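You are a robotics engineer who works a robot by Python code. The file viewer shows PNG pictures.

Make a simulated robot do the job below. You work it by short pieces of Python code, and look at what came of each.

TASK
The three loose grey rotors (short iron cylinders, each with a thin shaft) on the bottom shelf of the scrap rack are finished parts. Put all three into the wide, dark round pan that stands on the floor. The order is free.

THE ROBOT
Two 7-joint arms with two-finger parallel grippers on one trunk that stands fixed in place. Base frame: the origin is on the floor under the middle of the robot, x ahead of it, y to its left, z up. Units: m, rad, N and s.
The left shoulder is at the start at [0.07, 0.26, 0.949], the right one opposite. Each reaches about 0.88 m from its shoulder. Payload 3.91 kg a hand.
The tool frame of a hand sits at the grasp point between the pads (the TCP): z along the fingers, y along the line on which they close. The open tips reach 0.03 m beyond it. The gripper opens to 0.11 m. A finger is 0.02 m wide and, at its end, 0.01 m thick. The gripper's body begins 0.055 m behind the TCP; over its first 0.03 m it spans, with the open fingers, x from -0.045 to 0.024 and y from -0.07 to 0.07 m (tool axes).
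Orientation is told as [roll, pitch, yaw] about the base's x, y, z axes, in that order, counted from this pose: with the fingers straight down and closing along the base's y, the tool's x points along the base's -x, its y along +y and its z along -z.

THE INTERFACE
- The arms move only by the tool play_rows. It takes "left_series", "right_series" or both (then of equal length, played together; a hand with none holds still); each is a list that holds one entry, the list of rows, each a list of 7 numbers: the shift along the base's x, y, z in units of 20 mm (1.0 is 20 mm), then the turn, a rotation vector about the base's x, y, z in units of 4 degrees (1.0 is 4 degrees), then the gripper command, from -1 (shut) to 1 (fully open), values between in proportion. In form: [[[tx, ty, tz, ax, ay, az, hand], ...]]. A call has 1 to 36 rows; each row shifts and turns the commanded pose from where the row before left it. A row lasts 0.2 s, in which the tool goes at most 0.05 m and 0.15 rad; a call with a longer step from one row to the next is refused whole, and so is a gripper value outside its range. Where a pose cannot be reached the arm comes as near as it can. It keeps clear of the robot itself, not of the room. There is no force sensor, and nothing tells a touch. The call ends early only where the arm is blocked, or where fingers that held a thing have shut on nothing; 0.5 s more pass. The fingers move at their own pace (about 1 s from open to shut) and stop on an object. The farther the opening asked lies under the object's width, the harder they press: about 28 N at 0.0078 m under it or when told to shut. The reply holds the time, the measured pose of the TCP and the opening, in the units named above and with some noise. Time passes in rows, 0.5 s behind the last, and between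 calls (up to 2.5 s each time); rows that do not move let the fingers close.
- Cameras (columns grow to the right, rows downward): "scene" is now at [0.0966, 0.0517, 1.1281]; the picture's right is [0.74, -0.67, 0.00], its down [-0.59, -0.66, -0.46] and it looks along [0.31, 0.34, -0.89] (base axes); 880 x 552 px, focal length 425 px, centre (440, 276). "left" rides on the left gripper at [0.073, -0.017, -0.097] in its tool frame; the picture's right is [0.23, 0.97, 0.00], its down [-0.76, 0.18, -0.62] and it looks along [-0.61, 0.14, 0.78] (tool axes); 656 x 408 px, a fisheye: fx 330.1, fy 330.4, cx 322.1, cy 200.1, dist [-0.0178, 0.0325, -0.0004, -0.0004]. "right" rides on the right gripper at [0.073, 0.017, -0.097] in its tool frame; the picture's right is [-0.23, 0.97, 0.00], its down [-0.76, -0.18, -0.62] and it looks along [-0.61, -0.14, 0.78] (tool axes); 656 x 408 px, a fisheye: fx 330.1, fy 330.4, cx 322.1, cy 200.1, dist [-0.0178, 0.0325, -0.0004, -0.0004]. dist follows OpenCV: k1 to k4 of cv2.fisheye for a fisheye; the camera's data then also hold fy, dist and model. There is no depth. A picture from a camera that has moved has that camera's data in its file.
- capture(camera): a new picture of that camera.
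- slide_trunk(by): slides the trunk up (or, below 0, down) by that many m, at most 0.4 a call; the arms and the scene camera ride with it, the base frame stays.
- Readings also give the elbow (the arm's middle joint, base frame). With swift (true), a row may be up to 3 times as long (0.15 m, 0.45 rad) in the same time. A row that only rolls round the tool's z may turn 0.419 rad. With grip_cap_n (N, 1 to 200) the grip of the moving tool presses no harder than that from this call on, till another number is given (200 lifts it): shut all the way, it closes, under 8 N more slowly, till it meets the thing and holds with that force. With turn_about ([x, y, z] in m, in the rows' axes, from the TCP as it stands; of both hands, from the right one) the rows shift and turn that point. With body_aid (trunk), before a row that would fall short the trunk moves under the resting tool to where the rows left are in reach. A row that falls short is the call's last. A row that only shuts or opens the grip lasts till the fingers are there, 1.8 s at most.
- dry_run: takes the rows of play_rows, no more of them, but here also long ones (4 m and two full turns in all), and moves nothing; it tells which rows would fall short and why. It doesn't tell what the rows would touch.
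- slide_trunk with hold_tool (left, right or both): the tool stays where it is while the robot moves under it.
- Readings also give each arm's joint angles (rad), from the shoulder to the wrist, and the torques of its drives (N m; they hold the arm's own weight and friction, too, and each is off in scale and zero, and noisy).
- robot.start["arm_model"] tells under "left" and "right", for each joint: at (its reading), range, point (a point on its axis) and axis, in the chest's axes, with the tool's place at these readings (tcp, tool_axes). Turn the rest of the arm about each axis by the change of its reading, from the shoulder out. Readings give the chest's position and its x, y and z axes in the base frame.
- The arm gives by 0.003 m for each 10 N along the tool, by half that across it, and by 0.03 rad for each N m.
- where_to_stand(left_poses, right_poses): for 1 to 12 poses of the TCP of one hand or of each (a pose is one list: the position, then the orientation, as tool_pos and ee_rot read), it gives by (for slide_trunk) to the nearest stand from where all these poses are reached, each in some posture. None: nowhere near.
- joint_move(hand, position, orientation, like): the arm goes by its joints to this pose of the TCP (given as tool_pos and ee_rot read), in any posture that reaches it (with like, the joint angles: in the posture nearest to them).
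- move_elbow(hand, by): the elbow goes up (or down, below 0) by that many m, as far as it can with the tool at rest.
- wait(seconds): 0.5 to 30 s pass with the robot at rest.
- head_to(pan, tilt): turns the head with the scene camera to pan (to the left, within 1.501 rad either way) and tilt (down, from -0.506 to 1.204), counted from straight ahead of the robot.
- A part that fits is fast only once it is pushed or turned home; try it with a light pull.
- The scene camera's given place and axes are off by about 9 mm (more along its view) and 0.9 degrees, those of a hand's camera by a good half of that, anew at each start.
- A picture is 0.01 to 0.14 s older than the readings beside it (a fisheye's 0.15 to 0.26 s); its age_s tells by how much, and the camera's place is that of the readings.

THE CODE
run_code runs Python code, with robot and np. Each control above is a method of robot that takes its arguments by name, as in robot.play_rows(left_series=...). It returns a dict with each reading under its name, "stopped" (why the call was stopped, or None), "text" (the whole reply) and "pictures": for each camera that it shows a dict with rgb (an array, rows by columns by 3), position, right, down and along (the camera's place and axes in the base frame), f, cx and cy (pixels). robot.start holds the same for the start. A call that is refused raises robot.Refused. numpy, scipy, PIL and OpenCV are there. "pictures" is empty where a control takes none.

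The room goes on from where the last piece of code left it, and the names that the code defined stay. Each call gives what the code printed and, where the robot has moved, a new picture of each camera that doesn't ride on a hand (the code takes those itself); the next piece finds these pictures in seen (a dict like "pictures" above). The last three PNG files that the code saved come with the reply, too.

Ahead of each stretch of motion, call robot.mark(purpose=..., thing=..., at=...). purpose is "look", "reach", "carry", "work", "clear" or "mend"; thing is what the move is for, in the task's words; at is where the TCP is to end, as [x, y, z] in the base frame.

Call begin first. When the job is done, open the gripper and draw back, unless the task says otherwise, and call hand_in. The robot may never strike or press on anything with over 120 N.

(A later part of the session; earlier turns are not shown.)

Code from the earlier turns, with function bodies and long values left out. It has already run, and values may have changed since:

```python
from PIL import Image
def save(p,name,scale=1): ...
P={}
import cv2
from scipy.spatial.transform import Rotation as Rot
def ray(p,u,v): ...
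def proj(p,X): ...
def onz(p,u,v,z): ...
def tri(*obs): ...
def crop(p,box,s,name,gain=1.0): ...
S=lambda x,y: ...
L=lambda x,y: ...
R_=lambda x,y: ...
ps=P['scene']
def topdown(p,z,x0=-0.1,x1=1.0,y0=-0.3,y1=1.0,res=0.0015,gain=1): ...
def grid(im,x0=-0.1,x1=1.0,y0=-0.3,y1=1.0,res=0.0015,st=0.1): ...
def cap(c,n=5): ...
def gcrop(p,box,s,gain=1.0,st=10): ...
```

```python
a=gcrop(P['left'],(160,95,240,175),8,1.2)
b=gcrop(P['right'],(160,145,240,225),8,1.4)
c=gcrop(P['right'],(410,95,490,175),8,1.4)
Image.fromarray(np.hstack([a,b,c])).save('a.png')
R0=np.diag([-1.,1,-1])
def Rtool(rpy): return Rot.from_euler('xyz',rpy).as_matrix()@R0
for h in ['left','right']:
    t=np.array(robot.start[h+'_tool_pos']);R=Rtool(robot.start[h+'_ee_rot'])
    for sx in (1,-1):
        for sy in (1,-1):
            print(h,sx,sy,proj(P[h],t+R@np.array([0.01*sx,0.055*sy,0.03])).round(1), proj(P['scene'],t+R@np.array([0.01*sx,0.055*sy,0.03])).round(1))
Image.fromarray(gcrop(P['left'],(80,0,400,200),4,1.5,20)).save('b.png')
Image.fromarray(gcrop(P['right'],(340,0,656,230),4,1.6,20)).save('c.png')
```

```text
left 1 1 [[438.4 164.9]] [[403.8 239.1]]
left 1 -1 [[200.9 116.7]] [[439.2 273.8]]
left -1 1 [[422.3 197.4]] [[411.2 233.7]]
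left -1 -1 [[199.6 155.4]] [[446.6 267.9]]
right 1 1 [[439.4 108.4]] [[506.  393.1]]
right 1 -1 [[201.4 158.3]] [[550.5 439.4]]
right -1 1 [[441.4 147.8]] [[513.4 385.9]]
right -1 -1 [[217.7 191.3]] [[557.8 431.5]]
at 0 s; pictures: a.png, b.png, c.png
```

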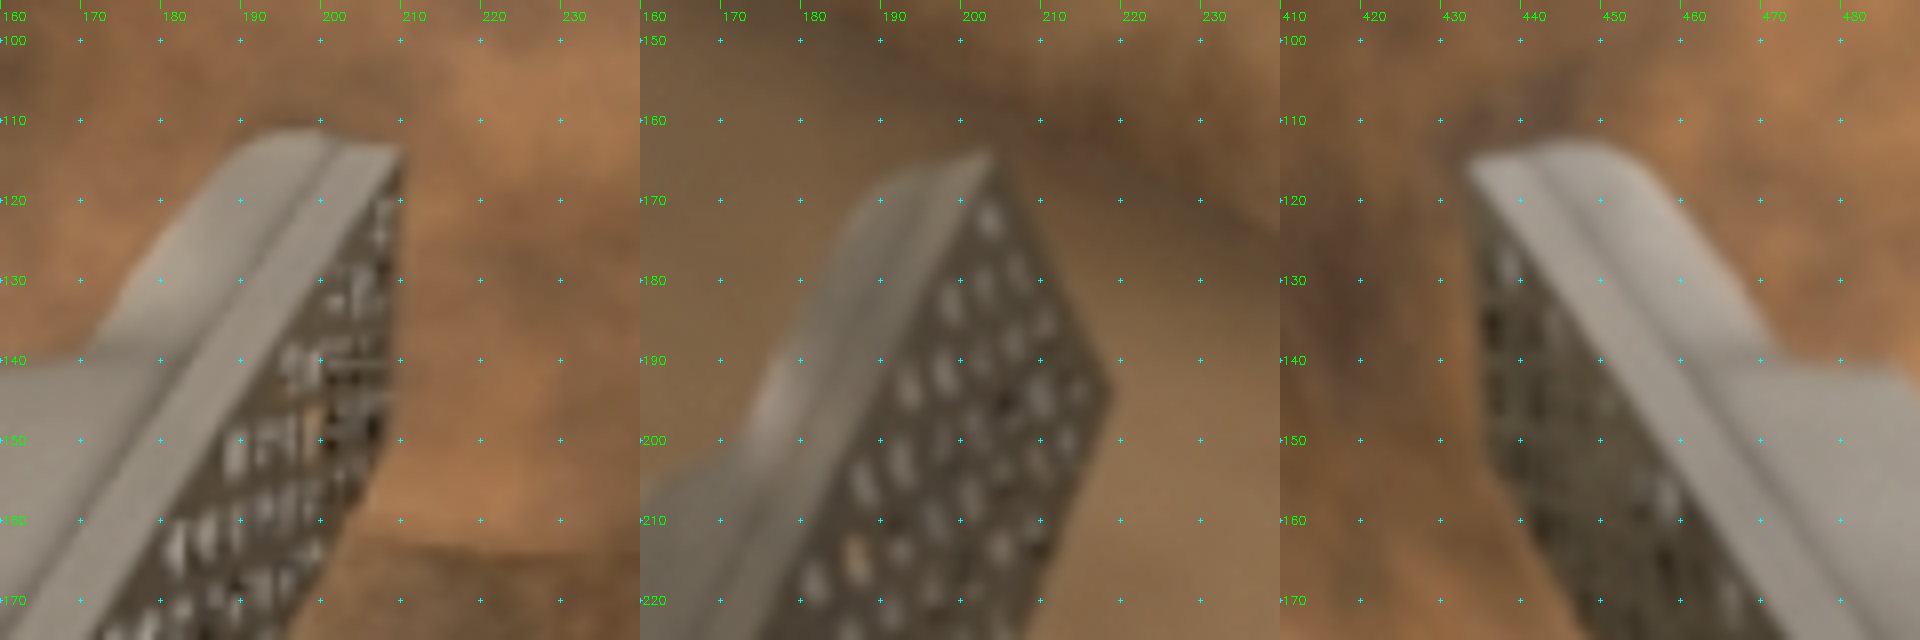

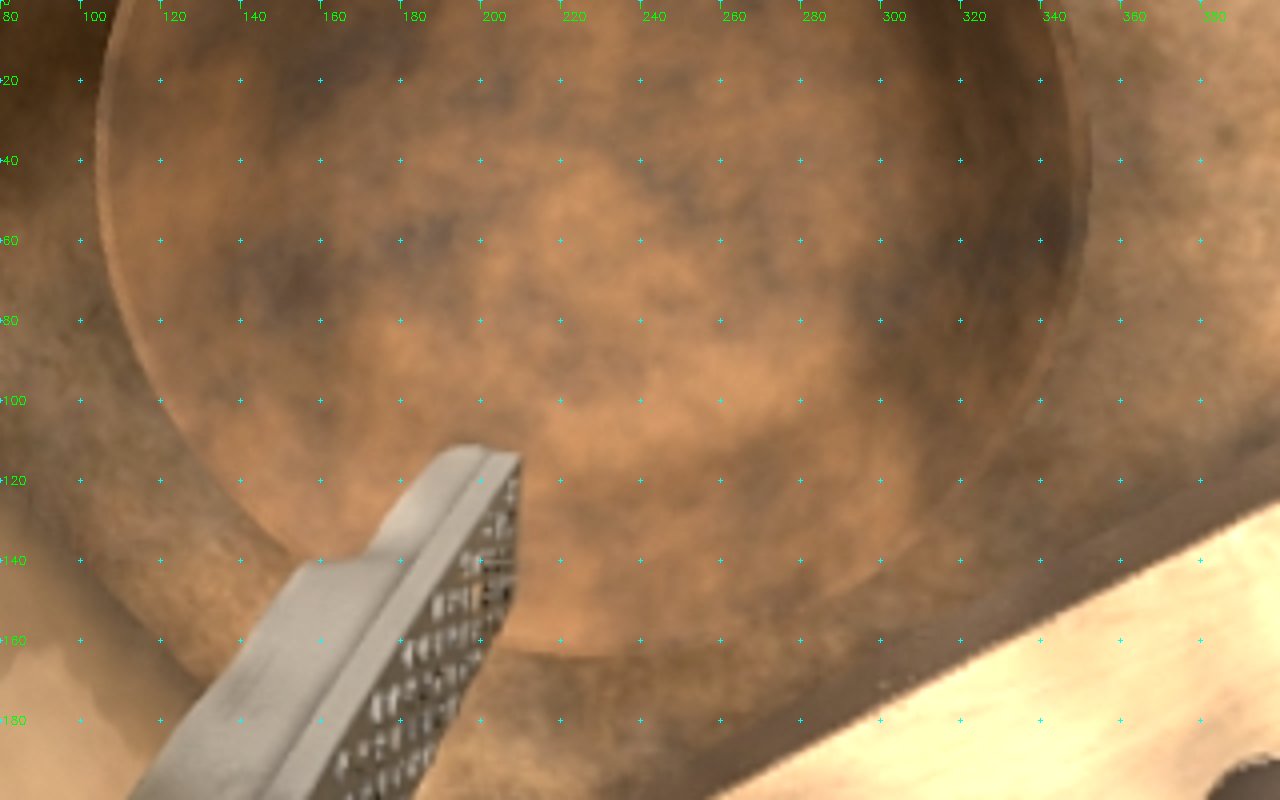

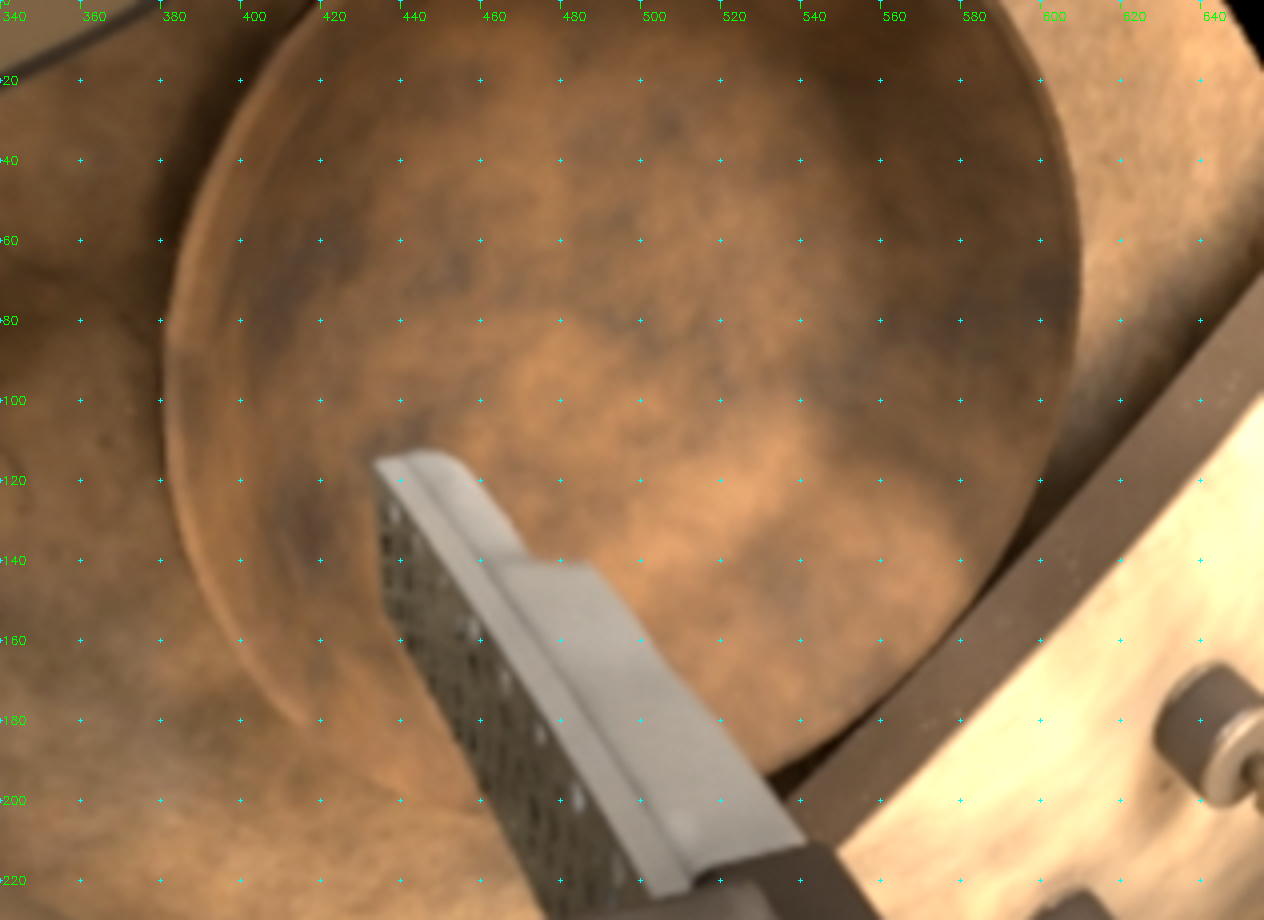

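```python
from scipy.optimize import least_squares
def corr(p,c):
    # c: 6-vector in camera axes (shift, rotvec)
    M=np.stack([p['right'],p['down'],p['along']],1)
    q=dict(p); q['position']=p['position']+M@c[:3]
    M2=M@Rot.from_rotvec(c[3:]).as_matrix()
    q['right'],q['down'],q['along']=M2.T
    return q
P0=dict(P)
tl=np.array([0.3688,0.4001,0.406]);tr=np.array([0.3135,0.0408,0.3477])
fing={'left':[((1,1),(440.3,160.8)),((-1,1),(426,190.5)),((1,-1),(210.5,113)),((-1,-1),(208.3,151))],
      'right':[((1,-1),(204,163.3)),((-1,-1),(219.4,193.5)),((1,1),(433.3,115)),((-1,1),(435.8,153))]}
rim={'left':[(108,0),(104,25),(104,50),(110,80),(120,101),(140,128),(150,138),(210,163),(230,164.3),(280,151),(300,141),(345,85),(352,55),(352,30),(346,0)],
     'right':[(418,0),(402,20),(392,40),(382,80),(381,110),(386,140),(400,165),(413,180),(440,198),(535,192.5),(560,175),(580,155),(597,127),(607,100),(610,70),(607,40),(600,20),(588,0)],
     'scene':[(400+x/5,140+y/5) for x,y in [(665,1010),(657,1120),(640,890),(590,805),(520,745),(330,685),(200,705)]]}
edge={'left':[(257,200),(340,156),(400,125),(196,235.5)],'right':[(550,212),(600,160.5),(655,98)],'scene':[(443,260),(500,262.5),(540,264),(405,258.3)]}
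pts={'Atop':{'scene':(436.3,215),'left':(401.7,218),'right':(653.5,191)},
 'Atip':{'scene':(436.2,204.6),'left':(407.2,238.3)},
 'Btop':{'scene':(478.8,199.2),'right':(614.5,246.5)},
 'Btip':{'scene':(480.7,186.3),'right':(629.6,267)},
 'Ctip':{'scene':(522.5,206),'right':(577.5,299)},
 's1':{'scene':(471.4,179.8),'right':(635.2,240)},
 's2':{'scene':(446.8,213.2),'right':(631.5,196.2)},
}
init={'Atop':[.58,.57,.15],'Atip':[.58,.57,.2],'Btop':[.69,.52,.15],'Btip':[.69,.52,.2],'Ctip':[.72,.4,.2],'s1':[.73,.61,.11],'s2':[.62,.58,.11]}
names=list(pts)
def unpack(x):
    C={c:x[6*i:6*i+6] for i,c in enumerate(['scene','left','right'])}
    return C,x[18:22],x[22:25],x[25:27],{n:x[27+3*i:30+3*i] for i,n in enumerate(names)}
def res(x):
    C,pan,ed,fg,X=unpack(x);r=[]
    Q={c:corr(P0[c],C[c]) for c in C}
    r+=list(C['scene']/np.array([.006,.006,.01,.01,.01,.01]))
    for h in ['left','right']: r+=list(C[h]/np.array([.003,.003,.005,.006,.006,.006]))
    r+=[(fg[0]-0.055)/0.0007,(fg[1]-0.03)/0.001]
    for h,t in [('left',tl),('right',tr)]:
        for (sx,sy),uv in fing[h]:
            r+=list((proj(Q[h],t+R0@np.array([.01*sx,fg[0]*sy,fg[1]]))[0]-uv)/1.2)
    r+=list((proj(Q['scene'],tl+R0@np.array([.01,-.055,.03]))[0]-(428.8,277.5))/1.0)
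    r+=list((proj(Q['scene'],tl+R0@np.array([.01,-.064,.03]))[0]-(432.3,280.8))/1.0)
    for c in rim:
        for uv in rim[c]:
            p=onz(Q[c],*uv,pan[2]); r.append((np.hypot(*(p[:2]-pan[:2]))-pan[3])/(0.003 if c=='scene' else 0.0015))
    for c in edge:
        for uv in edge[c]:
            p=onz(Q[c],*uv,ed[2]); r.append((p[0]*np.cos(ed[0])+p[1]*np.sin(ed[0])-ed[1])/0.0015)
    for n in pts:
        for c,uv in pts[n].items(): r+=list((proj(Q[c],X[n])[0]-uv)/0.8)
    r+=list((X['Atop'][:2]-X['Atip'][:2])/0.0005)+list((X['Btop'][:2]-X['Btip'][:2])/0.0005)
    r+=[(X['s1'][2]-ed[2])/0.0005,(X['s2'][2]-ed[2])/0.0005]
    return np.array(r)
x0=np.r_[np.zeros(18),.4,.27,.08,.175,.785,.68,.11,.055,.03,np.ravel([init[n] for n in names])]
s=least_squares(res,x0,loss='soft_l1',x_scale=0.01)
C,pan,ed,fg,X=unpack(s.x)
np.set_printoptions(precision=4,suppress=True,linewidth=150)
print(C,pan,ed,fg,X,sep='\n');print(res(s.x).round(1))
sd=np.sqrt(np.diag(np.linalg.inv(s.jac.T@s.jac)));print(sd)
Q={c:corr(P0[c],C[c]) for c in C}
```

```text
{'scene': array([ 0.0093, -0.0019,  0.0031,  0.0064,  0.0123, -0.0014]), 'left': array([-0.0044,  0.0023, -0.0035, -0.0007,  0.0075,  0.0047]), 'right': array([ 0.0012,  0.0005, -0.0051,  0.015 , -0.0033, -0.0013])}
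[0.4109 0.2687 0.0844 0.1759]
[0.7913 0.7062 0.0848]
[0.055  0.0303]
{'Atop': array([0.5886, 0.5773, 0.1353]), 'Atip': array([0.5886, 0.5773, 0.18  ]), 'Btop': array([0.7221, 0.5384, 0.1306]), 'Btip': array([0.7221, 0.5385, 0.1869]), 'Ctip': array([0.7501, 0.41  , 0.1993]), 's1': array([0.7807, 0.6369, 0.0848]), 's2': array([0.6416, 0.5876, 0.0848])}
[  1.5  -0.3   0.3   0.6   1.2  -0.1  -1.5   0.8  -0.7  -0.1   1.3   0.8   0.4   0.2  -1.    2.5  -0.6  -0.2  -0.1   0.3   0.7  -0.5  -0.5   1.4
  -0.2  -0.2  -0.2   0.    0.2  -0.5   0.3   1.   -0.1  -0.2  -0.2  -0.2   0.4   0.   -0.   -0.3   1.1  -0.4  -0.7   0.1  -0.3   0.7   1.9   0.5
   0.2  -2.4  -1.    0.3   0.3   0.4   1.1   0.3   0.8   0.4  -0.6  -0.5   0.6  -0.6  -0.8  -0.9   0.3  -0.3   0.8   0.3   0.8  -0.6  -0.4  -0.8
  -1.2  -0.7   0.5  -0.1   0.6   0.3  -0.2  -0.3  -0.9   0.1   0.3   0.5   0.2  -0.8  -0.    0.   -0.2   0.2   0.3   0.1  -0.2   0.   -0.1  -0.
  -0.    0.3   0.8   0.2   0.2   0.4  -0.3   0.2  -0.4   0.4   0.2   0.2  -0.   -0.3  -0.   -0.1   0.1  -3.1  -0.5 -12.5  -0.    0.4  -0.2   0.1
  -0.3  -0.   -0.    0.   -0.    0.1   0. ]
[0.0062 0.0044 0.0075 0.0045 0.0064 0.0049 0.0011 0.001  0.0019 0.0043 0.0063 0.0038 0.0008 0.001  0.0019 0.0049 0.0044 0.0031 0.0025 0.0014 0.0048
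 0.0014 0.0058 0.0044 0.0057 0.0006 0.001  0.0051 0.005  0.0063 0.0051 0.005  0.006  0.0063 0.0048 0.0066 0.0063 0.0048 0.0059 0.0066 0.0038 0.0056
 0.0064 0.0069 0.0058 0.005  0.0047 0.0058]
at 0 s; pictures: none, as the robot has not moved
```

```python
pts['s1']['scene']=(462,169)
s=least_squares(res,x0,loss='soft_l1',x_scale=0.01)
C,pan,ed,fg,X=unpack(s.x)
print(C,pan,ed,fg,X,sep='\n');print(np.abs(res(s.x)).max())
Q={c:corr(P0[c],C[c]) for c in C}
qs=Q['scene']
for uv in [(405,258),(558,265),(567,246),(559,166)]: print('bottom shelf',onz(qs,*uv,ed[2]).round(3))
for uv in [(581,270),(592,360)]: print('wall',onz(qs,*uv,0).round(3))
for uv in [(0,57),(100,112),(250,177),(385,245)]: print('wall R',onz(Q['right'],*uv,0).round(3))
for z in [0.5,0.52,0.54]:
    print(z,[onz(qs,*uv,z).round(3) for uv in [(620,152),(280,136),(617,166)]])
print('Ctop',onz(qs,517.8,220.5,X['Btop'][2]))
print('diaA',np.linalg.norm(onz(Q['left'],383.5,221,X['Atop'][2])-onz(Q['left'],419,214,X['Atop'][2])))
print('diaB',np.linalg.norm(onz(qs,469,200,X['Btop'][2])-onz(qs,488,201,X['Btop'][2])))
print('diaC',np.linalg.norm(onz(qs,507.2,220,X['Btop'][2])-onz(qs,527.6,222,X['Btop'][2])))
# robot base edge curves in right cam
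for name,uvs in [('top inner',[(0,14),(50,24),(100,25),(150,16),(200,2)]),('top outer',[(10,27),(50,40),(100,42),(150,35),(200,19),(245,2)]),('low',[(160,66),(200,63),(250,52),(300,35),(350,14)])]:
    for z in [0.05,0.1,0.15,0.2,0.25,0.3]:
        print(name,z,[tuple(onz(Q['right'],*uv,z)[:2].round(3).tolist())+(round(float(np.hypot(*onz(Q['right'],*uv,z)[:2])),3),) for uv in uvs])
print('stator',onz(Q['left'],540,188,0.15),onz(Q['left'],635,122,0.15))
```

```text
{'scene': array([ 0.0074, -0.0023,  0.006 ,  0.006 ,  0.0144, -0.0006]), 'left': array([-0.0041,  0.0023, -0.0035, -0.0009,  0.0058,  0.0048]), 'right': array([ 0.001 ,  0.0005, -0.005 ,  0.0145, -0.0017, -0.0012])}
[0.4106 0.2685 0.0857 0.1756]
[0.7907 0.7054 0.0861]
[0.0549 0.0303]
{'Atop': array([0.5873, 0.5757, 0.1372]), 'Atip': array([0.5873, 0.5757, 0.1816]), 'Btop': array([0.7201, 0.5368, 0.1328]), 'Btip': array([0.7201, 0.5368, 0.1888]), 'Ctip': array([0.7482, 0.4091, 0.2009]), 's1': array([0.7933, 0.6799, 0.0861]), 's2': array([0.6407, 0.5867, 0.0861])}
2.4236342745177684
bottom shelf [0.447 0.551 0.086]
bottom shelf [0.752 0.248 0.086]
bottom shelf [0.819 0.271 0.086]
bottom shelf [1.034 0.482 0.086]
wall [0.844 0.206 0.   ]
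wall [0.647 0.009 0.   ]
wall R [ 0.126 -0.515  0.   ]
wall R [ 0.311 -0.341  0.   ]
wall R [ 0.504 -0.126  0.   ]
wall R [0.715 0.075 0.   ]
0.5 [array([0.781, 0.253, 0.5  ]), array([0.307, 0.732, 0.5  ]), array([0.747, 0.235, 0.5  ])]
0.52 [array([0.76 , 0.247, 0.52 ]), array([0.301, 0.71 , 0.52 ]), array([0.727, 0.229, 0.52 ])]
0.54 [array([0.738, 0.24 , 0.54 ]), array([0.294, 0.688, 0.54 ]), array([0.706, 0.223, 0.54 ])]
Ctop [0.7487 0.4093 0.1328]
diaA 0.056107522577713134
diaB 0.05522814299335157
diaC 0.057690203753687934
top inner 0.05 [(0.082, -0.406, 0.414), (0.147, -0.314, 0.347), (0.189, -0.231, 0.298), (0.21, -0.154, 0.26), (0.219, -0.084, 0.235)]
top inner 0.1 [(0.102, -0.348, 0.362), (0.159, -0.267, 0.311), (0.195, -0.194, 0.275), (0.214, -0.127, 0.248), (0.221, -0.066, 0.231)]
top inner 0.15 [(0.121, -0.289, 0.314), (0.17, -0.22, 0.278), (0.201, -0.158, 0.256), (0.217, -0.1, 0.239), (0.224, -0.048, 0.229)]
top inner 0.2 [(0.141, -0.231, 0.271), (0.182, -0.173, 0.251), (0.208, -0.121, 0.241), (0.221, -0.073, 0.233), (0.227, -0.03, 0.229)]
top inner 0.25 [(0.161, -0.173, 0.236), (0.193, -0.127, 0.231), (0.214, -0.085, 0.23), (0.225, -0.047, 0.229), (0.229, -0.012, 0.229)]
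top inner 0.3 [(0.18, -0.114, 0.214), (0.205, -0.08, 0.22), (0.22, -0.049, 0.226), (0.228, -0.02, 0.229), (0.232, 0.006, 0.232)]
top outer 0.05 [(0.11, -0.396, 0.412), (0.167, -0.327, 0.367), (0.21, -0.242, 0.32), (0.233, -0.164, 0.285), (0.239, -0.091, 0.256), (0.238, -0.032, 0.24)]
top outer 0.1 [(0.126, -0.339, 0.362), (0.176, -0.278, 0.33), (0.214, -0.204, 0.295), (0.234, -0.136, 0.27), (0.239, -0.072, 0.25), (0.238, -0.02, 0.239)]
top outer 0.15 [(0.143, -0.282, 0.316), (0.185, -0.23, 0.295), (0.217, -0.166, 0.274), (0.235, -0.108, 0.258), (0.239, -0.053, 0.245), (0.238, -0.009, 0.238)]
top outer 0.2 [(0.159, -0.225, 0.275), (0.194, -0.181, 0.266), (0.221, -0.128, 0.256), (0.235, -0.08, 0.248), (0.239, -0.034, 0.242), (0.238, 0.003, 0.238)]
top outer 0.25 [(0.175, -0.168, 0.242), (0.203, -0.133, 0.243), (0.225, -0.09, 0.242), (0.236, -0.052, 0.242), (0.239, -0.015, 0.24), (0.239, 0.014, 0.239)]
top outer 0.3 [(0.191, -0.111, 0.221), (0.212, -0.085, 0.229), (0.228, -0.053, 0.234), (0.237, -0.023, 0.238), (0.239, 0.004, 0.239), (0.239, 0.026, 0.24)]
low 0.05 [(0.277, -0.167, 0.323), (0.293, -0.111, 0.313), (0.299, -0.045, 0.303), (0.295, 0.02, 0.296), (0.283, 0.082, 0.295)]
low 0.1 [(0.272, -0.138, 0.306), (0.286, -0.09, 0.3), (0.292, -0.031, 0.294), (0.288, 0.025, 0.289), (0.278, 0.08, 0.289)]
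low 0.15 [(0.268, -0.11, 0.289), (0.279, -0.068, 0.288), (0.284, -0.018, 0.285), (0.281, 0.03, 0.283), (0.272, 0.077, 0.283)]
low 0.2 [(0.263, -0.082, 0.275), (0.273, -0.047, 0.277), (0.277, -0.005, 0.277), (0.274, 0.035, 0.276), (0.267, 0.074, 0.277)]
low 0.25 [(0.258, -0.053, 0.264), (0.266, -0.025, 0.267), (0.269, 0.008, 0.269), (0.267, 0.04, 0.27), (0.261, 0.071, 0.271)]
low 0.3 [(0.253, -0.025, 0.255), (0.259, -0.004, 0.259), (0.262, 0.021, 0.263), (0.26, 0.045, 0.264), (0.256, 0.069, 0.265)]
stator [0.4702 0.7774 0.15  ] [0.3018 0.9025 0.15  ]
at 0 s; pictures: none, as the robot has not moved
```

```python
from scipy.ndimage import map_coordinates, gaussian_filter
def feat(p):
    a=p['rgb'].astype(float)+3
    f=np.log(a[...,0]/a[...,2]); return gaussian_filter(f,1.2)
FL,FR=feat(Q['left']),feat(Q['right'])
mL=np.zeros(FL.shape,np.uint8);cv2.fillPoly(mL,[np.array([(188,106),(215,108),(213,155),(170,240),(100,215),(150,136),(168,135)])],1)
mR=np.zeros(FL.shape,np.uint8);cv2.fillPoly(mR,[np.array([(429,110),(457,108),(474,136),(492,137),(548,215),(475,235),(431,155)])],1)
for r0 in np.arange(0.02,0.17,0.01):
    rr,aa=np.meshgrid(r0+np.array([-.006,-.003,0,.003,.006]),np.radians(np.arange(0,360,1.5)))
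    best=[]
    for z in np.arange(-0.02,0.1,0.002):
        W=np.stack([pan[0]+rr*np.cos(aa),pan[1]+rr*np.sin(aa),np.full(rr.shape,z)],-1).reshape(-1,3)
        a=proj(Q['left'],W)-.5;b=proj(Q['right'],W)-.5
        ok=(a[:,1]>2)&(b[:,1]>2)&(map_coordinates(mL,a.T[::-1],order=0)==0)&(map_coordinates(mR,b.T[::-1],order=0)==0)
        best.append((np.corrcoef(map_coordinates(FL,a[ok].T[::-1],order=1),map_coordinates(FR,b[ok].T[::-1],order=1))[0,1],z))
    print(round(r0,3),np.round(max(best),3))
def Rg(tilt,yaw): return Rot.from_euler('xyz',[0,-np.radians(tilt),np.radians(yaw)])
print(Rg(32,20).as_matrix()@R0)
poses=[[0.579,0.571,0.135,0,-0.56,0.54],[0.711,0.533,0.135,0,-0.56,0.40],[0.739,0.407,0.139,0,-0.56,0.25],[0.46,0.29,0.055,0,-0.56,0.35],[0.39,0.32,0.055,0,-0.56,0.35],[0.43,0.215,0.055,0,-0.56,0.1]]
print(robot.where_to_stand(left_poses=poses)['text'])
r=robot.dry_run(right_series=[[[1,0.2,2,0,-1,0,1]]*8]);print(r)
```

```text
0.02 [ 0.986 -0.006]
0.03 [ 0.982 -0.006]
0.04 [ 0.968 -0.006]
0.05 [ 0.963 -0.006]
0.06 [ 0.952 -0.008]
0.07 [ 0.907 -0.008]
0.08 [ 0.887 -0.006]
0.09 [ 0.815 -0.006]
0.1 [ 0.858 -0.006]
0.11 [ 0.858 -0.   ]
0.12 [0.892 0.006]
0.13 [0.895 0.018]
0.14 [0.857 0.03 ]
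0.15 [0.827 0.048]
0.16 [0.755 0.076]
0.17 [0.725 0.082]
[[-0.7969 -0.342   0.498 ]
 [-0.29    0.9397  0.1812]
 [-0.5299  0.     -0.848 ]]
by: -0.4
{'stopped': None, 'text': 'every row is in reach', 'every row is in reach': '', 'pictures': {}}
at 0 s; pictures: scene
```

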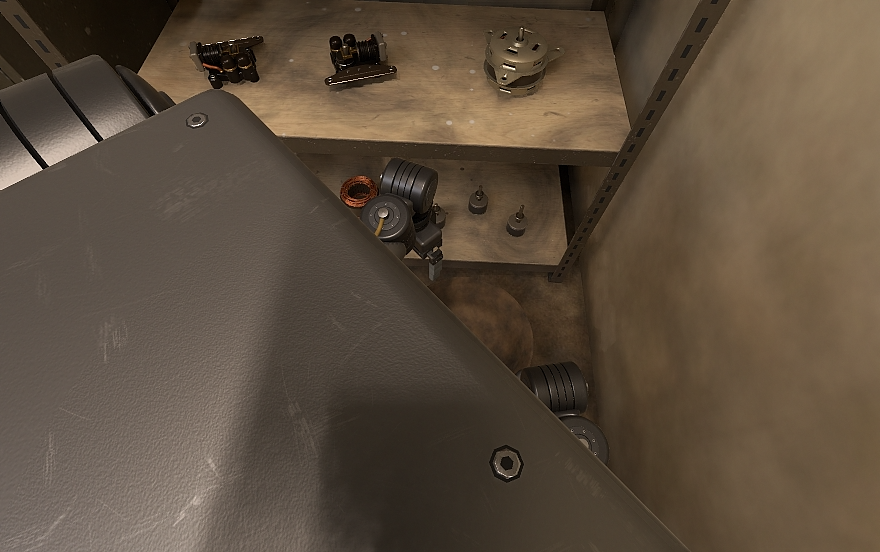

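```python
AM=robot.start['arm_model']
def fk(h,q,zc):
    m=AM[h];R=np.eye(3);t=np.zeros(3);pp=[]
    for i in range(7):
        p=np.array(m['point'][i]);a=np.array(m['axis'][i]);a=a/np.linalg.norm(a)
        pp.append(R@p+t)
        Ri=Rot.from_rotvec(a*(q[i]-m['at'][i])).as_matrix()
        t=t+R@(p-Ri@p);R=R@Ri
    pp.append(R@np.array(m['tcp'])+t)
    return np.array(pp)+[0,0,zc],R@np.array(m['tool_axes']).T
def rpy(R): return Rot.from_matrix(R@R0).as_euler('xyz')
def dwall(p): return (0.63-(p[...,0]-p[...,1]))/2**.5
def dbase(p):
    r=np.hypot(p[0],p[1]);prof=np.array([(x,0.255) for x in np.linspace(0,.24,25)]+[(.265,.23),(.28,.2),(.29,.15),(.3,.1),(.3,.05)])
    return np.min(np.hypot(prof[:,0]-r,prof[:,1]-p[2]))
def ik(h,pos,R,zc,q0,w=0.01,elb=None):
    lo,hi=np.array(AM[h]['range']).T
    def f(q):
        pp,Rq=fk(h,q,zc)
        r=np.r_[(pp[-1]-pos)*10,Rot.from_matrix(Rq@R.T).as_rotvec()*2,w*(q-q0)]
        if elb is not None: r=np.r_[r,(pp[3]-elb)*0.3]
        return r
    s=least_squares(f,np.clip(q0,lo+.021,hi-.021),bounds=(lo+.02,hi-.02))
    return s.x,np.linalg.norm(s.fun[:3])/10
qr=np.array(AM['right']['at']);ql=np.array(AM['left']['at'])
zc=0.555
for q in [[0.7,-0.33,-0.6,1.9,0,-1.8,0.9],[0.7,-0.35,-0.5,1.7,-0.1,-1.8,0.9],[0.75,-0.35,-0.35,1.6,-0.1,-1.85,0.9],[0.7,-0.35,-0.4,1.9,-0.1,-1.85,0.9]]:
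    pp,R=fk('right',q,zc);print(q);print(np.c_[pp[3:],dwall(pp[3:]),[dbase(p) for p in pp[3:]]],rpy(R),R[:,2])
for ps_ in poses:
    q,e=ik('left',np.array(ps_[:3]),Rtool(ps_[3:]),zc,np.array([.6,.6,-.3,1,0,-1,0]))
    print(ps_[:3],q,round(e,4),fk('left',q,zc)[0][3])
```

```text
[0.7, -0.33, -0.6, 1.9, 0, -1.8, 0.9]
[[ 0.3164 -0.121   0.3021  0.1362  0.1032]
 [ 0.4065 -0.0132  0.4894  0.1487  0.2877]
 [ 0.4289  0.0178  0.5569  0.1548  0.3563]
 [ 0.465   0.0385  0.521   0.1439  0.3494]
 [ 0.5538  0.0892  0.4328  0.1169  0.3588]] [ 0.6351 -0.6248 -0.3807] [ 0.6576  0.3758 -0.653 ]
[0.7, -0.35, -0.5, 1.7, -0.1, -1.8, 0.9]
[[ 0.3164 -0.1164  0.3046  0.1394  0.1038]
 [ 0.4493 -0.0108  0.4659  0.1202  0.2972]
 [ 0.4822  0.0266  0.5253  0.1233  0.3635]
 [ 0.5129  0.0419  0.4823  0.1124  0.355 ]
 [ 0.5884  0.0794  0.3769  0.0856  0.36  ]] [ 0.4492 -0.5211 -0.3076] [ 0.5588  0.2781 -0.7813]
[0.75, -0.35, -0.35, 1.6, -0.1, -1.85, 0.9]
[[ 0.331  -0.1204  0.3175  0.1263  0.1236]
 [ 0.488  -0.0372  0.47    0.0742  0.3286]
 [ 0.5297 -0.0063  0.5277  0.0665  0.3979]
 [ 0.5563  0.0063  0.4812  0.0566  0.3847]
 [ 0.6216  0.0372  0.3671  0.0322  0.3813]] [ 0.4132 -0.3967 -0.4068] [ 0.4838  0.2288 -0.8447]
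[0.7, -0.35, -0.4, 1.9, -0.1, -1.85, 0.9]
[[ 0.3181 -0.1191  0.3048  0.1364  0.1057]
 [ 0.4325 -0.0508  0.4973  0.1038  0.3113]
 [ 0.4586 -0.026   0.566   0.1028  0.3806]
 [ 0.4943 -0.0074  0.5285  0.0907  0.3735]
 [ 0.582   0.0381  0.4365  0.0608  0.3794]] [ 0.6399 -0.5558 -0.4751] [ 0.6495  0.3374 -0.6814]
[0.579, 0.571, 0.135] [ 0.3843  0.2385  0.507   1.4429 -0.0694 -1.3315  0.0591] 0.0 [0.2316 0.3641 0.2278]
[0.711, 0.533, 0.135] [ 0.7149  0.326   0.2214  0.8725 -0.1441 -1.0762  0.1918] 0.0 [0.3263 0.3877 0.306 ]
[0.739, 0.407, 0.139] [ 0.7059  0.1861  0.0832  0.9749 -0.0919 -1.1359  0.1847] 0.0 [0.3343 0.3326 0.2926]
[0.46, 0.29, 0.055] [-0.0011  0.3957 -0.557   1.9026  0.5687 -1.3275  0.4223] 0.0 [0.0959 0.3908 0.1997]
[0.39, 0.32, 0.055] [-0.218   0.4316 -0.4662  2.0621  0.6487 -1.268   0.3087] 0.0 [0.0214 0.4056 0.2079]
[0.43, 0.215, 0.055] [ 0.0113  0.4164 -0.7768  1.9757  0.6146 -1.3038  0.3468] 0.0 [0.096  0.3932 0.2006]
at 0 s; pictures: none, as the robot has not moved
```

```python
qT=np.array([0.68,-0.32,-0.72,1.88,-0.05,-1.85,0.75])
pp,R=fk('right',qT,0.555);print(np.c_[pp[3:],dwall(pp[3:]),[dbase(p) for p in pp[3:]]],rpy(R))
box=np.array([[x,y,z] for x in(-.045,.024) for y in(-.07,.07) for z in(-.055,-.12)]+[[x,y,.03] for x in(-.01,.01) for y in(-.065,.065)]+[[.1,y,-.1] for y in(-.04,.04)])
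for a in np.linspace(0,1,6):
    pp,R=fk('right',qr+(qT-qr)*a,0.949);B=pp[-1]+box@R.T
    print(round(a,1),pp[-1],dwall(pp[3:]).min().round(3),dwall(B).min().round(3),((0.99-B[:,0]-B[:,1])/2**.5).min().round(3))
```

```text
[[ 0.3098 -0.1217  0.2954  0.1403  0.0943]
 [ 0.39    0.0096  0.4719  0.1764  0.2638]
 [ 0.4069  0.051   0.5352  0.1938  0.3278]
 [ 0.4409  0.0689  0.4959  0.1824  0.3172]
 [ 0.5246  0.1125  0.3993  0.1541  0.32  ]] [ 0.3237 -0.7159  0.0089]
0.0 [0.3137 0.0407 0.3475] 0.218 0.171 0.368
0.2 [0.3912 0.0662 0.425 ] 0.198 0.137 0.304
0.4 [0.4517 0.0859 0.5123] 0.18 0.111 0.258
0.6 [0.494  0.1    0.6055] 0.164 0.093 0.22
0.8 [0.518  0.1088 0.7004] 0.151 0.085 0.197
1.0 [0.5246 0.1125 0.7933] 0.14 0.084 0.191
at 0 s; pictures: none, as the robot has not moved
```

```python
pp,R=fk('right',qT,0.949)
robot.mark(purpose='clear',thing='idle right arm, folded up so that the trunk can sink to the bottom shelf',at=pp[-1].round(3).tolist())
last=robot.joint_move(hand='right',position=pp[-1].tolist(),orientation=rpy(R).tolist(),like=qT.tolist())
print(last['text'])
```

```text
Traceback (most recent call last):
  File "code12", line 4, in <module>
    last=robot.joint_move(hand='right',position=pp[-1].tolist(),orientation=rpy(R).tolist(),like=qT.tolist())
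Refused: it found no way there; nothing moved
at 0 s; pictures: scene
```

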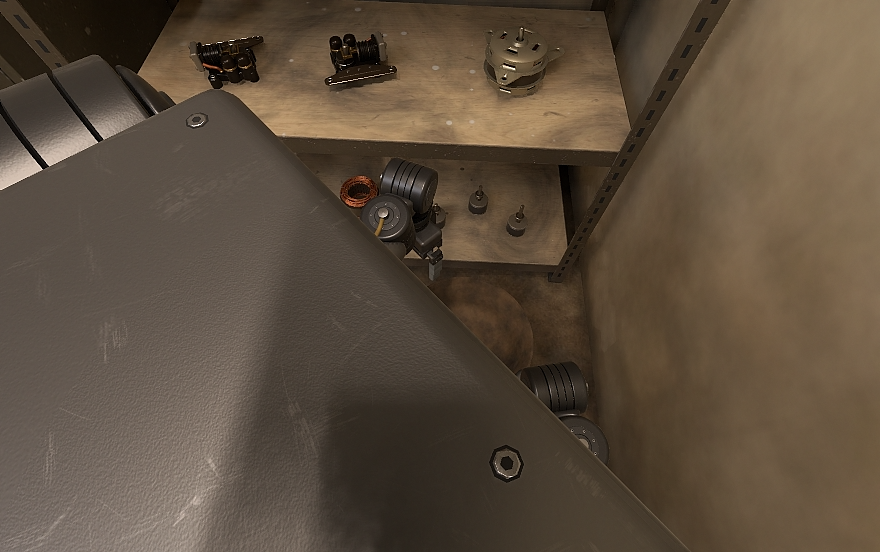

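```python
def rows_from(ps,Rs,g):
    rows=[]
    for i in range(1,len(ps)):
        d=(ps[i]-ps[i-1])/0.02; w=np.degrees(Rot.from_matrix(Rs[i]@Rs[i-1].T).as_rotvec())/4
        rows.append([*map(float,d),*map(float,w),float(g[i] if hasattr(g,'__len__') else g)])
    return rows
def jac(h,q,zc):
    p0,R_0=fk(h,q,zc);J=np.zeros((6,7))
    for i in range(7):
        d=np.zeros(7);d[i]=1e-5;p1,R1=fk(h,q+d,zc)
        J[:,i]=np.r_[p1[-1]-p0[-1],Rot.from_matrix(R1@R_0.T).as_rotvec()]/1e-5
    return J
def follow(h,q,ps,Rs,zcs):
    q=np.array(q,float);out=[]
    for k,(p,R) in enumerate(zip(ps,Rs)):
        z=zcs[k] if hasattr(zcs,'__len__') else zcs
        for it in range(5):
            pp,Rq=fk(h,q,z);e=np.r_[p-pp[-1],Rot.from_matrix(R@Rq.T).as_rotvec()]
            q=q+np.linalg.pinv(jac(h,q,z))@e
        out.append(q.copy())
    return np.array(out)
for qT in [np.array([0.68,-0.32,-0.72,1.88,-0.05,-1.85,0.75]),np.array([0.55,-0.15,-0.87,1.6,-0.1,-1.7,0.9]),np.array([0.55,-0.15,-0.87,1.8,-0.1,-1.7,0.9])]:
    F=[fk('right',qr+(qT-qr)*a,0.949) for a in np.linspace(0,1,15)]
    ps=[f[0][-1] for f in F];Rs=[f[1] for f in F]
    print(robot.dry_run(right_series=[rows_from(ps,Rs,1)])['text'])
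    pp,R=fk('right',qT,0.62);print(np.c_[pp[3:],dwall(pp[3:]),[dbase(p) for p in pp[3:]]],rpy(R))
    q=follow('right',qr,ps,Rs,0.949)[-1];e=fk('right',q,0.62)[0][3];print('minnorm',q,e,dwall(e),dbase(e))
for t in [0.56,0.63,0.7]:
    print(t,robot.where_to_stand(left_poses=[[0.70,0.527,0.146,0,-t,0.40],[0.728,0.404,0.15,0,-t,0.25]])['text'])
```

```text
right hand would fall short: row 9, 10, 11, 12, 13, 14 (row 9: joint 5, 7 at its end (1 is at the shoulder); short by 0.024 m and 0.035 rad; another posture of the arm reaches the last pose; with body_aid the robot looks for a place from which the rows are in reach)
[[ 0.3098 -0.1217  0.3604  0.1403  0.1405]
 [ 0.39    0.0096  0.5369  0.1764  0.3194]
 [ 0.4069  0.051   0.6002  0.1938  0.3849]
 [ 0.4409  0.0689  0.5609  0.1824  0.369 ]
 [ 0.5246  0.1125  0.4643  0.1541  0.3586]] [ 0.3237 -0.7159  0.0089]
minnorm [ 0.6577 -0.3472 -0.6678  1.8787 -0.1681 -1.8515  0.8031] [ 0.3027 -0.1134  0.3585] 0.15129906614774588 0.13282004054472873
every row is in reach
[[ 0.2807 -0.1802  0.3145  0.1196  0.1088]
 [ 0.4073 -0.0006  0.3953  0.157   0.2182]
 [ 0.4385  0.0623  0.4283  0.1794  0.2665]
 [ 0.4646  0.0659  0.3801  0.1635  0.2534]
 [ 0.5287  0.0747  0.2616  0.1245  0.2613]] [ 0.0246 -0.499   0.086 ]
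minnorm [ 0.5473 -0.1532 -0.856   1.5991 -0.1426 -1.7003  0.9283] [ 0.28   -0.1793  0.3143] 0.12069585254627023 0.10802756840831569
every row is in reach
[[ 0.2807 -0.1802  0.3145  0.1196  0.1088]
 [ 0.3832 -0.0075  0.4348  0.1692  0.2299]
 [ 0.4056  0.0516  0.4798  0.1952  0.2812]
 [ 0.437   0.0635  0.4363  0.1814  0.2712]
 [ 0.5143  0.0927  0.3296  0.1473  0.275 ]] [ 0.1791 -0.6372  0.0662]
minnorm [ 0.544  -0.1561 -0.8512  1.7993 -0.1498 -1.7005  0.9289] [ 0.279  -0.1783  0.3139] 0.12211759711079757 0.10680303703957097
0.56 by: -0.4
0.63 by: -0.4
0.7 by: -0.4
at 0 s; pictures: scene
```

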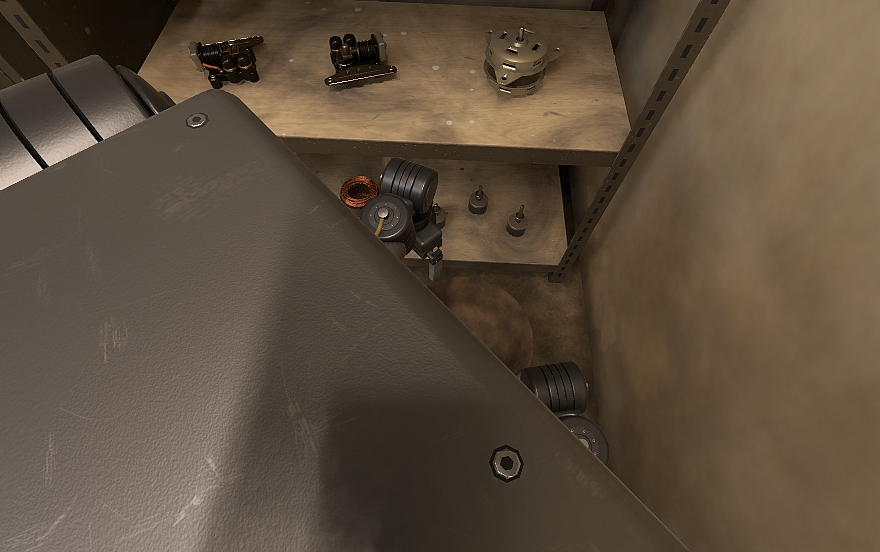

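```python
def family(h,q,zc,n=40,st=0.1):
    p0,R_0=fk(h,q,zc);out=[]
    for sg in (-1,1):
        qq=q.copy();prev=None;o=[]
        for k in range(n):
            v=np.linalg.svd(jac(h,qq,zc))[2][-1]
            v=v*(np.sign(v[4])*sg if prev is None else np.sign(v@prev));prev=v
            qq=follow(h,qq+st*v,[p0[-1]],[R_0],zc)[0]
            lo,hi=np.array(AM[h]['range']).T
            if (qq<lo).any() or (qq>hi).any(): break
            o.append(qq)
        out=o[::-1]+[q] if sg<0 else out+o
    return out
for qT in [qr,np.array([0.5,-0.10,-0.87,1.75,-0.1,-1.6,0.95])]:
    print('---',fk('right',qT,0.62)[0][-1],rpy(fk('right',qT,0.62)[1]))
    for q in family('right',qT,0.62)[::3]:
        pp,_=fk('right',q,0.62);print(q.round(2),pp[3],dwall(pp[3:5]).round(3),round(dbase(pp[3]),3))
```

```text
--- [0.3137 0.0407 0.0185] [-0.0004 -0.0006 -0.0004]
[ 0.89 -0.15 -1.94  1.26 -1.11 -0.57  2.98] [ 0.3497 -0.1757  0.3777] [0.074 0.219] 0.194
[ 0.79 -0.11 -1.75  1.24 -1.19 -0.7   2.85] [ 0.3302 -0.1892  0.3529] [0.078 0.209] 0.169
[ 0.68 -0.08 -1.56  1.22 -1.26 -0.85  2.73] [ 0.307  -0.1979  0.3301] [0.088 0.199] 0.142
[ 0.58 -0.07 -1.37  1.2  -1.3  -0.99  2.59] [ 0.2812 -0.202   0.31  ] [0.104 0.189] 0.114
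[ 0.48 -0.08 -1.18  1.2  -1.32 -1.14  2.44] [ 0.2535 -0.2022  0.2928] [0.123 0.182] 0.086
[ 0.38 -0.09 -1.02  1.21 -1.29 -1.28  2.27] [ 0.2249 -0.2002  0.2787] [0.145 0.179] 0.061
[ 0.3  -0.1  -0.89  1.24 -1.19 -1.39  2.07] [ 0.1975 -0.1983  0.2679] [0.166 0.179] 0.041
[ 0.23 -0.1  -0.82  1.29 -1.03 -1.46  1.85] [ 0.1742 -0.1982  0.2603] [0.182 0.185] 0.024
[ 0.17 -0.1  -0.79  1.33 -0.84 -1.5   1.64] [ 0.1557 -0.1995  0.2552] [0.194 0.194] 0.013
[ 0.13 -0.1  -0.8   1.37 -0.63 -1.52  1.43] [ 0.1417 -0.201   0.2519] [0.203 0.206] 0.007
[ 0.11 -0.09 -0.82  1.4  -0.41 -1.53  1.23] [ 0.1312 -0.2019  0.2499] [0.21  0.219] 0.005
[ 0.09 -0.09 -0.86  1.41 -0.18 -1.54  1.04] [ 0.1237 -0.2012  0.2489] [0.216 0.233] 0.007
[ 0.08 -0.1  -0.9   1.41  0.05 -1.54  0.85] [ 0.1187 -0.1984  0.2486] [0.221 0.247] 0.006
[ 0.07 -0.11 -0.93  1.41  0.28 -1.54  0.66] [ 0.1157 -0.193   0.2492] [0.227 0.262] 0.008
[ 0.07 -0.13 -0.96  1.39  0.5  -1.53  0.47] [ 0.1139 -0.1845  0.2506] [0.234 0.277] 0.005
[ 0.07 -0.17 -0.98  1.35  0.72 -1.52  0.27] [ 0.1126 -0.1726  0.2531] [0.244 0.291] 0.004
[ 0.06 -0.21 -0.97  1.31  0.92 -1.49  0.06] [ 0.1108 -0.1568  0.257 ] [0.256 0.304] 0.003
[ 0.05 -0.27 -0.92  1.27  1.1  -1.44 -0.15] [ 0.1073 -0.1367  0.263 ] [0.273 0.315] 0.009
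[ 0.03 -0.34 -0.83  1.22  1.24 -1.35 -0.37] [ 0.1011 -0.1122  0.2718] [0.295 0.322] 0.017
--- [0.5187 0.0792 0.2838] [ 0.2096 -0.6018  0.0047]
[ 0.54 -0.26 -0.52  1.61 -1.43 -1.65  1.92] [ 0.2782 -0.1473  0.3234] [0.145 0.107] 0.101
[ 0.52 -0.22 -0.57  1.65 -1.2  -1.63  1.74] [ 0.2735 -0.1597  0.3158] [0.139 0.113] 0.098
[ 0.5  -0.19 -0.62  1.69 -0.97 -1.62  1.57] [ 0.2692 -0.1708  0.3095] [0.134 0.12 ] 0.096
[ 0.49 -0.16 -0.69  1.72 -0.73 -1.61  1.39] [ 0.2662 -0.1807  0.305 ] [0.129 0.129] 0.094
[ 0.49 -0.13 -0.75  1.73 -0.5  -1.6   1.23] [ 0.2649 -0.1891  0.3021] [0.124 0.139] 0.094
[ 0.49 -0.11 -0.82  1.75 -0.26 -1.6   1.06] [ 0.2655 -0.1957  0.3011] [0.119 0.15 ] 0.096
[ 0.5  -0.1  -0.89  1.75 -0.02 -1.6   0.9 ] [ 0.2678 -0.2     0.3017] [0.115 0.161] 0.1
[ 0.52 -0.09 -0.97  1.75  0.22 -1.6   0.73] [ 0.2717 -0.2017  0.3038] [0.111 0.173] 0.104
[ 0.54 -0.09 -1.03  1.74  0.46 -1.6   0.56] [ 0.2768 -0.2007  0.3073] [0.108 0.186] 0.109
[ 0.57 -0.09 -1.1   1.72  0.7  -1.61  0.4 ] [ 0.2828 -0.1969  0.3121] [0.106 0.198] 0.114
[ 0.6  -0.11 -1.16  1.69  0.93 -1.62  0.22] [ 0.2893 -0.1904  0.3182] [0.106 0.21 ] 0.12
[ 0.63 -0.13 -1.21  1.66  1.16 -1.63  0.05] [ 0.2961 -0.1818  0.3254] [0.108 0.222] 0.126
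[ 0.66 -0.16 -1.25  1.62  1.39 -1.64 -0.13] [ 0.3034 -0.1717  0.334 ] [0.11  0.232] 0.133
at 0 s; pictures: none, as the robot has not moved
```

```python
qT=np.array([0.47,-0.11,-0.86,1.95,-0.15,-1.62,0.95])
pp,R=fk('right',qT,0.62);B=pp[-1]+box@R.T
print(np.c_[pp[3:],dwall(pp[3:]),[dbase(p) for p in pp[3:]]],dwall(B).min())
m=min(dwall(fk('right',q,0.62)[0][3:5]).min() for q in family('right',qT,0.62));print(m)
assert m>0.09 and dwall(B).min()>0.06
pp,R=fk('right',qT,0.949)
robot.mark(purpose='clear',thing='idle right arm, folded up so that the trunk can sink to the bottom shelf',at=pp[-1].round(3).tolist())
last=robot.joint_move(hand='right',position=pp[-1].tolist(),orientation=rpy(R).tolist(),like=qT.tolist())
print(last['text'])
```

```text
[[ 0.2571 -0.1953  0.2962  0.1256  0.0879]
 [ 0.355  -0.0305  0.4308  0.1729  0.2107]
 [ 0.3727  0.0275  0.4791  0.2013  0.2609]
 [ 0.4061  0.0464  0.4396  0.1911  0.2501]
 [ 0.4881  0.0927  0.343   0.1659  0.2579]] 0.09438578659976085
0.05677329802019168
Traceback (most recent call last):
  File "code15", line 6, in <module>
    assert m>0.09 and dwall(B).min()>0.06
           ^^^^^^^^^^^^^^^^^^^^^^^^^^^^^^
AssertionError
at 0 s; pictures: none, as the robot has not moved
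```

```python
for qT in [np.array([0.47,-0.11,-0.86,1.95,-0.15,-1.62,0.95]),np.array([0.47,-0.09,-0.86,1.92,-0.15,-1.66,0.95])]:
    print('--')
    for q in family('right',qT,0.62)[::3]:
        pp,_=fk('right',q,0.62);print(q.round(2),pp[3],dwall(pp[3:5]).round(3),round(dbase(pp[3]),3))
```

```text
--
[ 0.38 -0.39 -0.38  1.87 -1.37 -1.7   1.61] [ 0.2254 -0.1061  0.3099] [0.211 0.135] 0.056
[ 0.39 -0.31 -0.48  1.9  -1.13 -1.67  1.49] [ 0.2308 -0.1299  0.3018] [0.19 0.14] 0.053
[ 0.4  -0.25 -0.58  1.92 -0.88 -1.65  1.36] [ 0.2357 -0.1504  0.2966] [0.172 0.147] 0.057
[ 0.42 -0.19 -0.67  1.93 -0.64 -1.63  1.22] [ 0.2414 -0.1681  0.2941] [0.156 0.155] 0.067
[ 0.44 -0.15 -0.77  1.94 -0.4  -1.62  1.09] [ 0.2484 -0.1831  0.2939] [0.14  0.163] 0.077
[ 0.47 -0.11 -0.86  1.95 -0.15 -1.62  0.95] [ 0.2571 -0.1953  0.2962] [0.126 0.173] 0.088
[ 0.51 -0.08 -0.96  1.95  0.1  -1.62  0.81] [ 0.2675 -0.2044  0.3007] [0.112 0.183] 0.101
[ 0.55 -0.06 -1.05  1.95  0.34 -1.62  0.68] [ 0.2795 -0.2104  0.3074] [0.099 0.193] 0.115
[ 0.6  -0.05 -1.15  1.94  0.58 -1.63  0.54] [ 0.2927 -0.2132  0.3162] [0.088 0.203] 0.13
[ 0.65 -0.05 -1.24  1.92  0.83 -1.64  0.41] [ 0.3071 -0.213   0.3274] [0.078 0.213] 0.146
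[ 0.72 -0.05 -1.33  1.9   1.07 -1.66  0.27] [ 0.3227 -0.2103  0.3411] [0.069 0.223] 0.164
[ 0.79 -0.06 -1.43  1.88  1.31 -1.69  0.15] [ 0.3397 -0.2057  0.3585] [0.06  0.231] 0.184
--
[ 0.37 -0.38 -0.36  1.84 -1.36 -1.76  1.59] [ 0.2232 -0.1092  0.3073] [0.21  0.128] 0.053
[ 0.38 -0.3  -0.47  1.86 -1.12 -1.72  1.47] [ 0.2289 -0.1339  0.2992] [0.189 0.134] 0.051
[ 0.4  -0.24 -0.57  1.89 -0.88 -1.69  1.35] [ 0.2343 -0.1554  0.2943] [0.17 0.14] 0.057
[ 0.41 -0.18 -0.66  1.9  -0.64 -1.68  1.21] [ 0.2406 -0.174   0.292 ] [0.152 0.148] 0.068
[ 0.44 -0.13 -0.76  1.91 -0.4  -1.66  1.08] [ 0.2483 -0.1898  0.2923] [0.136 0.157] 0.078
[ 0.47 -0.09 -0.86  1.92 -0.15 -1.66  0.95] [ 0.2577 -0.2027  0.2951] [0.12  0.166] 0.09
[ 0.51 -0.06 -0.96  1.92  0.1  -1.66  0.82] [ 0.2688 -0.2126  0.3001] [0.105 0.175] 0.105
[ 0.55 -0.04 -1.06  1.92  0.34 -1.66  0.69] [ 0.2815 -0.2191  0.3074] [0.092 0.185] 0.12
[ 0.61 -0.02 -1.16  1.91  0.58 -1.67  0.55] [ 0.2954 -0.2224  0.3169] [0.079 0.195] 0.136
[ 0.67 -0.02 -1.26  1.89  0.83 -1.69  0.42] [ 0.3105 -0.2226  0.3287] [0.069 0.204] 0.153
[ 0.73 -0.03 -1.36  1.87  1.07 -1.71  0.3 ] [ 0.3267 -0.22    0.3432] [0.059 0.213] 0.172
[ 0.81 -0.04 -1.46  1.84  1.31 -1.75  0.18] [ 0.3441 -0.2154  0.3613] [0.05  0.221] 0.193
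at 0 s; pictures: none, as the robot has not moved
```

```python
qT=np.array([0.47,-0.11,-0.86,1.95,-0.15,-1.62,0.95])
pp,R=fk('right',qT,0.949)
robot.mark(purpose='clear',thing='idle right arm, folded up so that the trunk can sink to the bottom shelf',at=pp[-1].round(3).tolist())
last=robot.joint_move(hand='right',position=pp[-1].tolist(),orientation=rpy(R).tolist(),like=qT.tolist())
print(last['text'])
for c in ['right']: save(robot.capture(camera=c)['pictures'][c],c+'.png',1.5)
```

```text
t: 1.6
left_tool_pos: [0.369, 0.4003, 0.4056]
left_ee_rot: [-0.001, 0.0, 0.001]
left_gripper_width: 0.1099
left_joint angles: [-0.026, -0.01, 0.433, 1.784, 0.009, -1.754, -0.443]
left_joint torques: [4.96, 3.77, -0.02, 6.41, -0.05, -0.09, -0.06]
left_elbow: [0.0863, 0.2701, 0.5696]
right_tool_pos: [0.4891, 0.0925, 0.6742]
right_ee_rot: [0.346, -0.701, 0.004]
right_gripper_width: 0.1103
right_joint angles: [0.475, -0.108, -0.873, 1.951, -0.105, -1.625, 0.92]
right_joint torques: [14.13, -8.28, 2.48, 7.37, 0.49, 0.54, 0.11]
right_elbow: [0.26, -0.1973, 0.6267]
trunk travel left (down, up): [-0.459, 0.481]
chest position: [0.0001, 0.0002, 0.9489]
chest axes: [[1.0, 0.0, -0.0001], [0.0, 1.0, -0.0002], [0.0001, 0.0002, 1.0]]
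head pan, tilt: [0.838, 1.094]
at 2 s; pictures: scene, right.png
```

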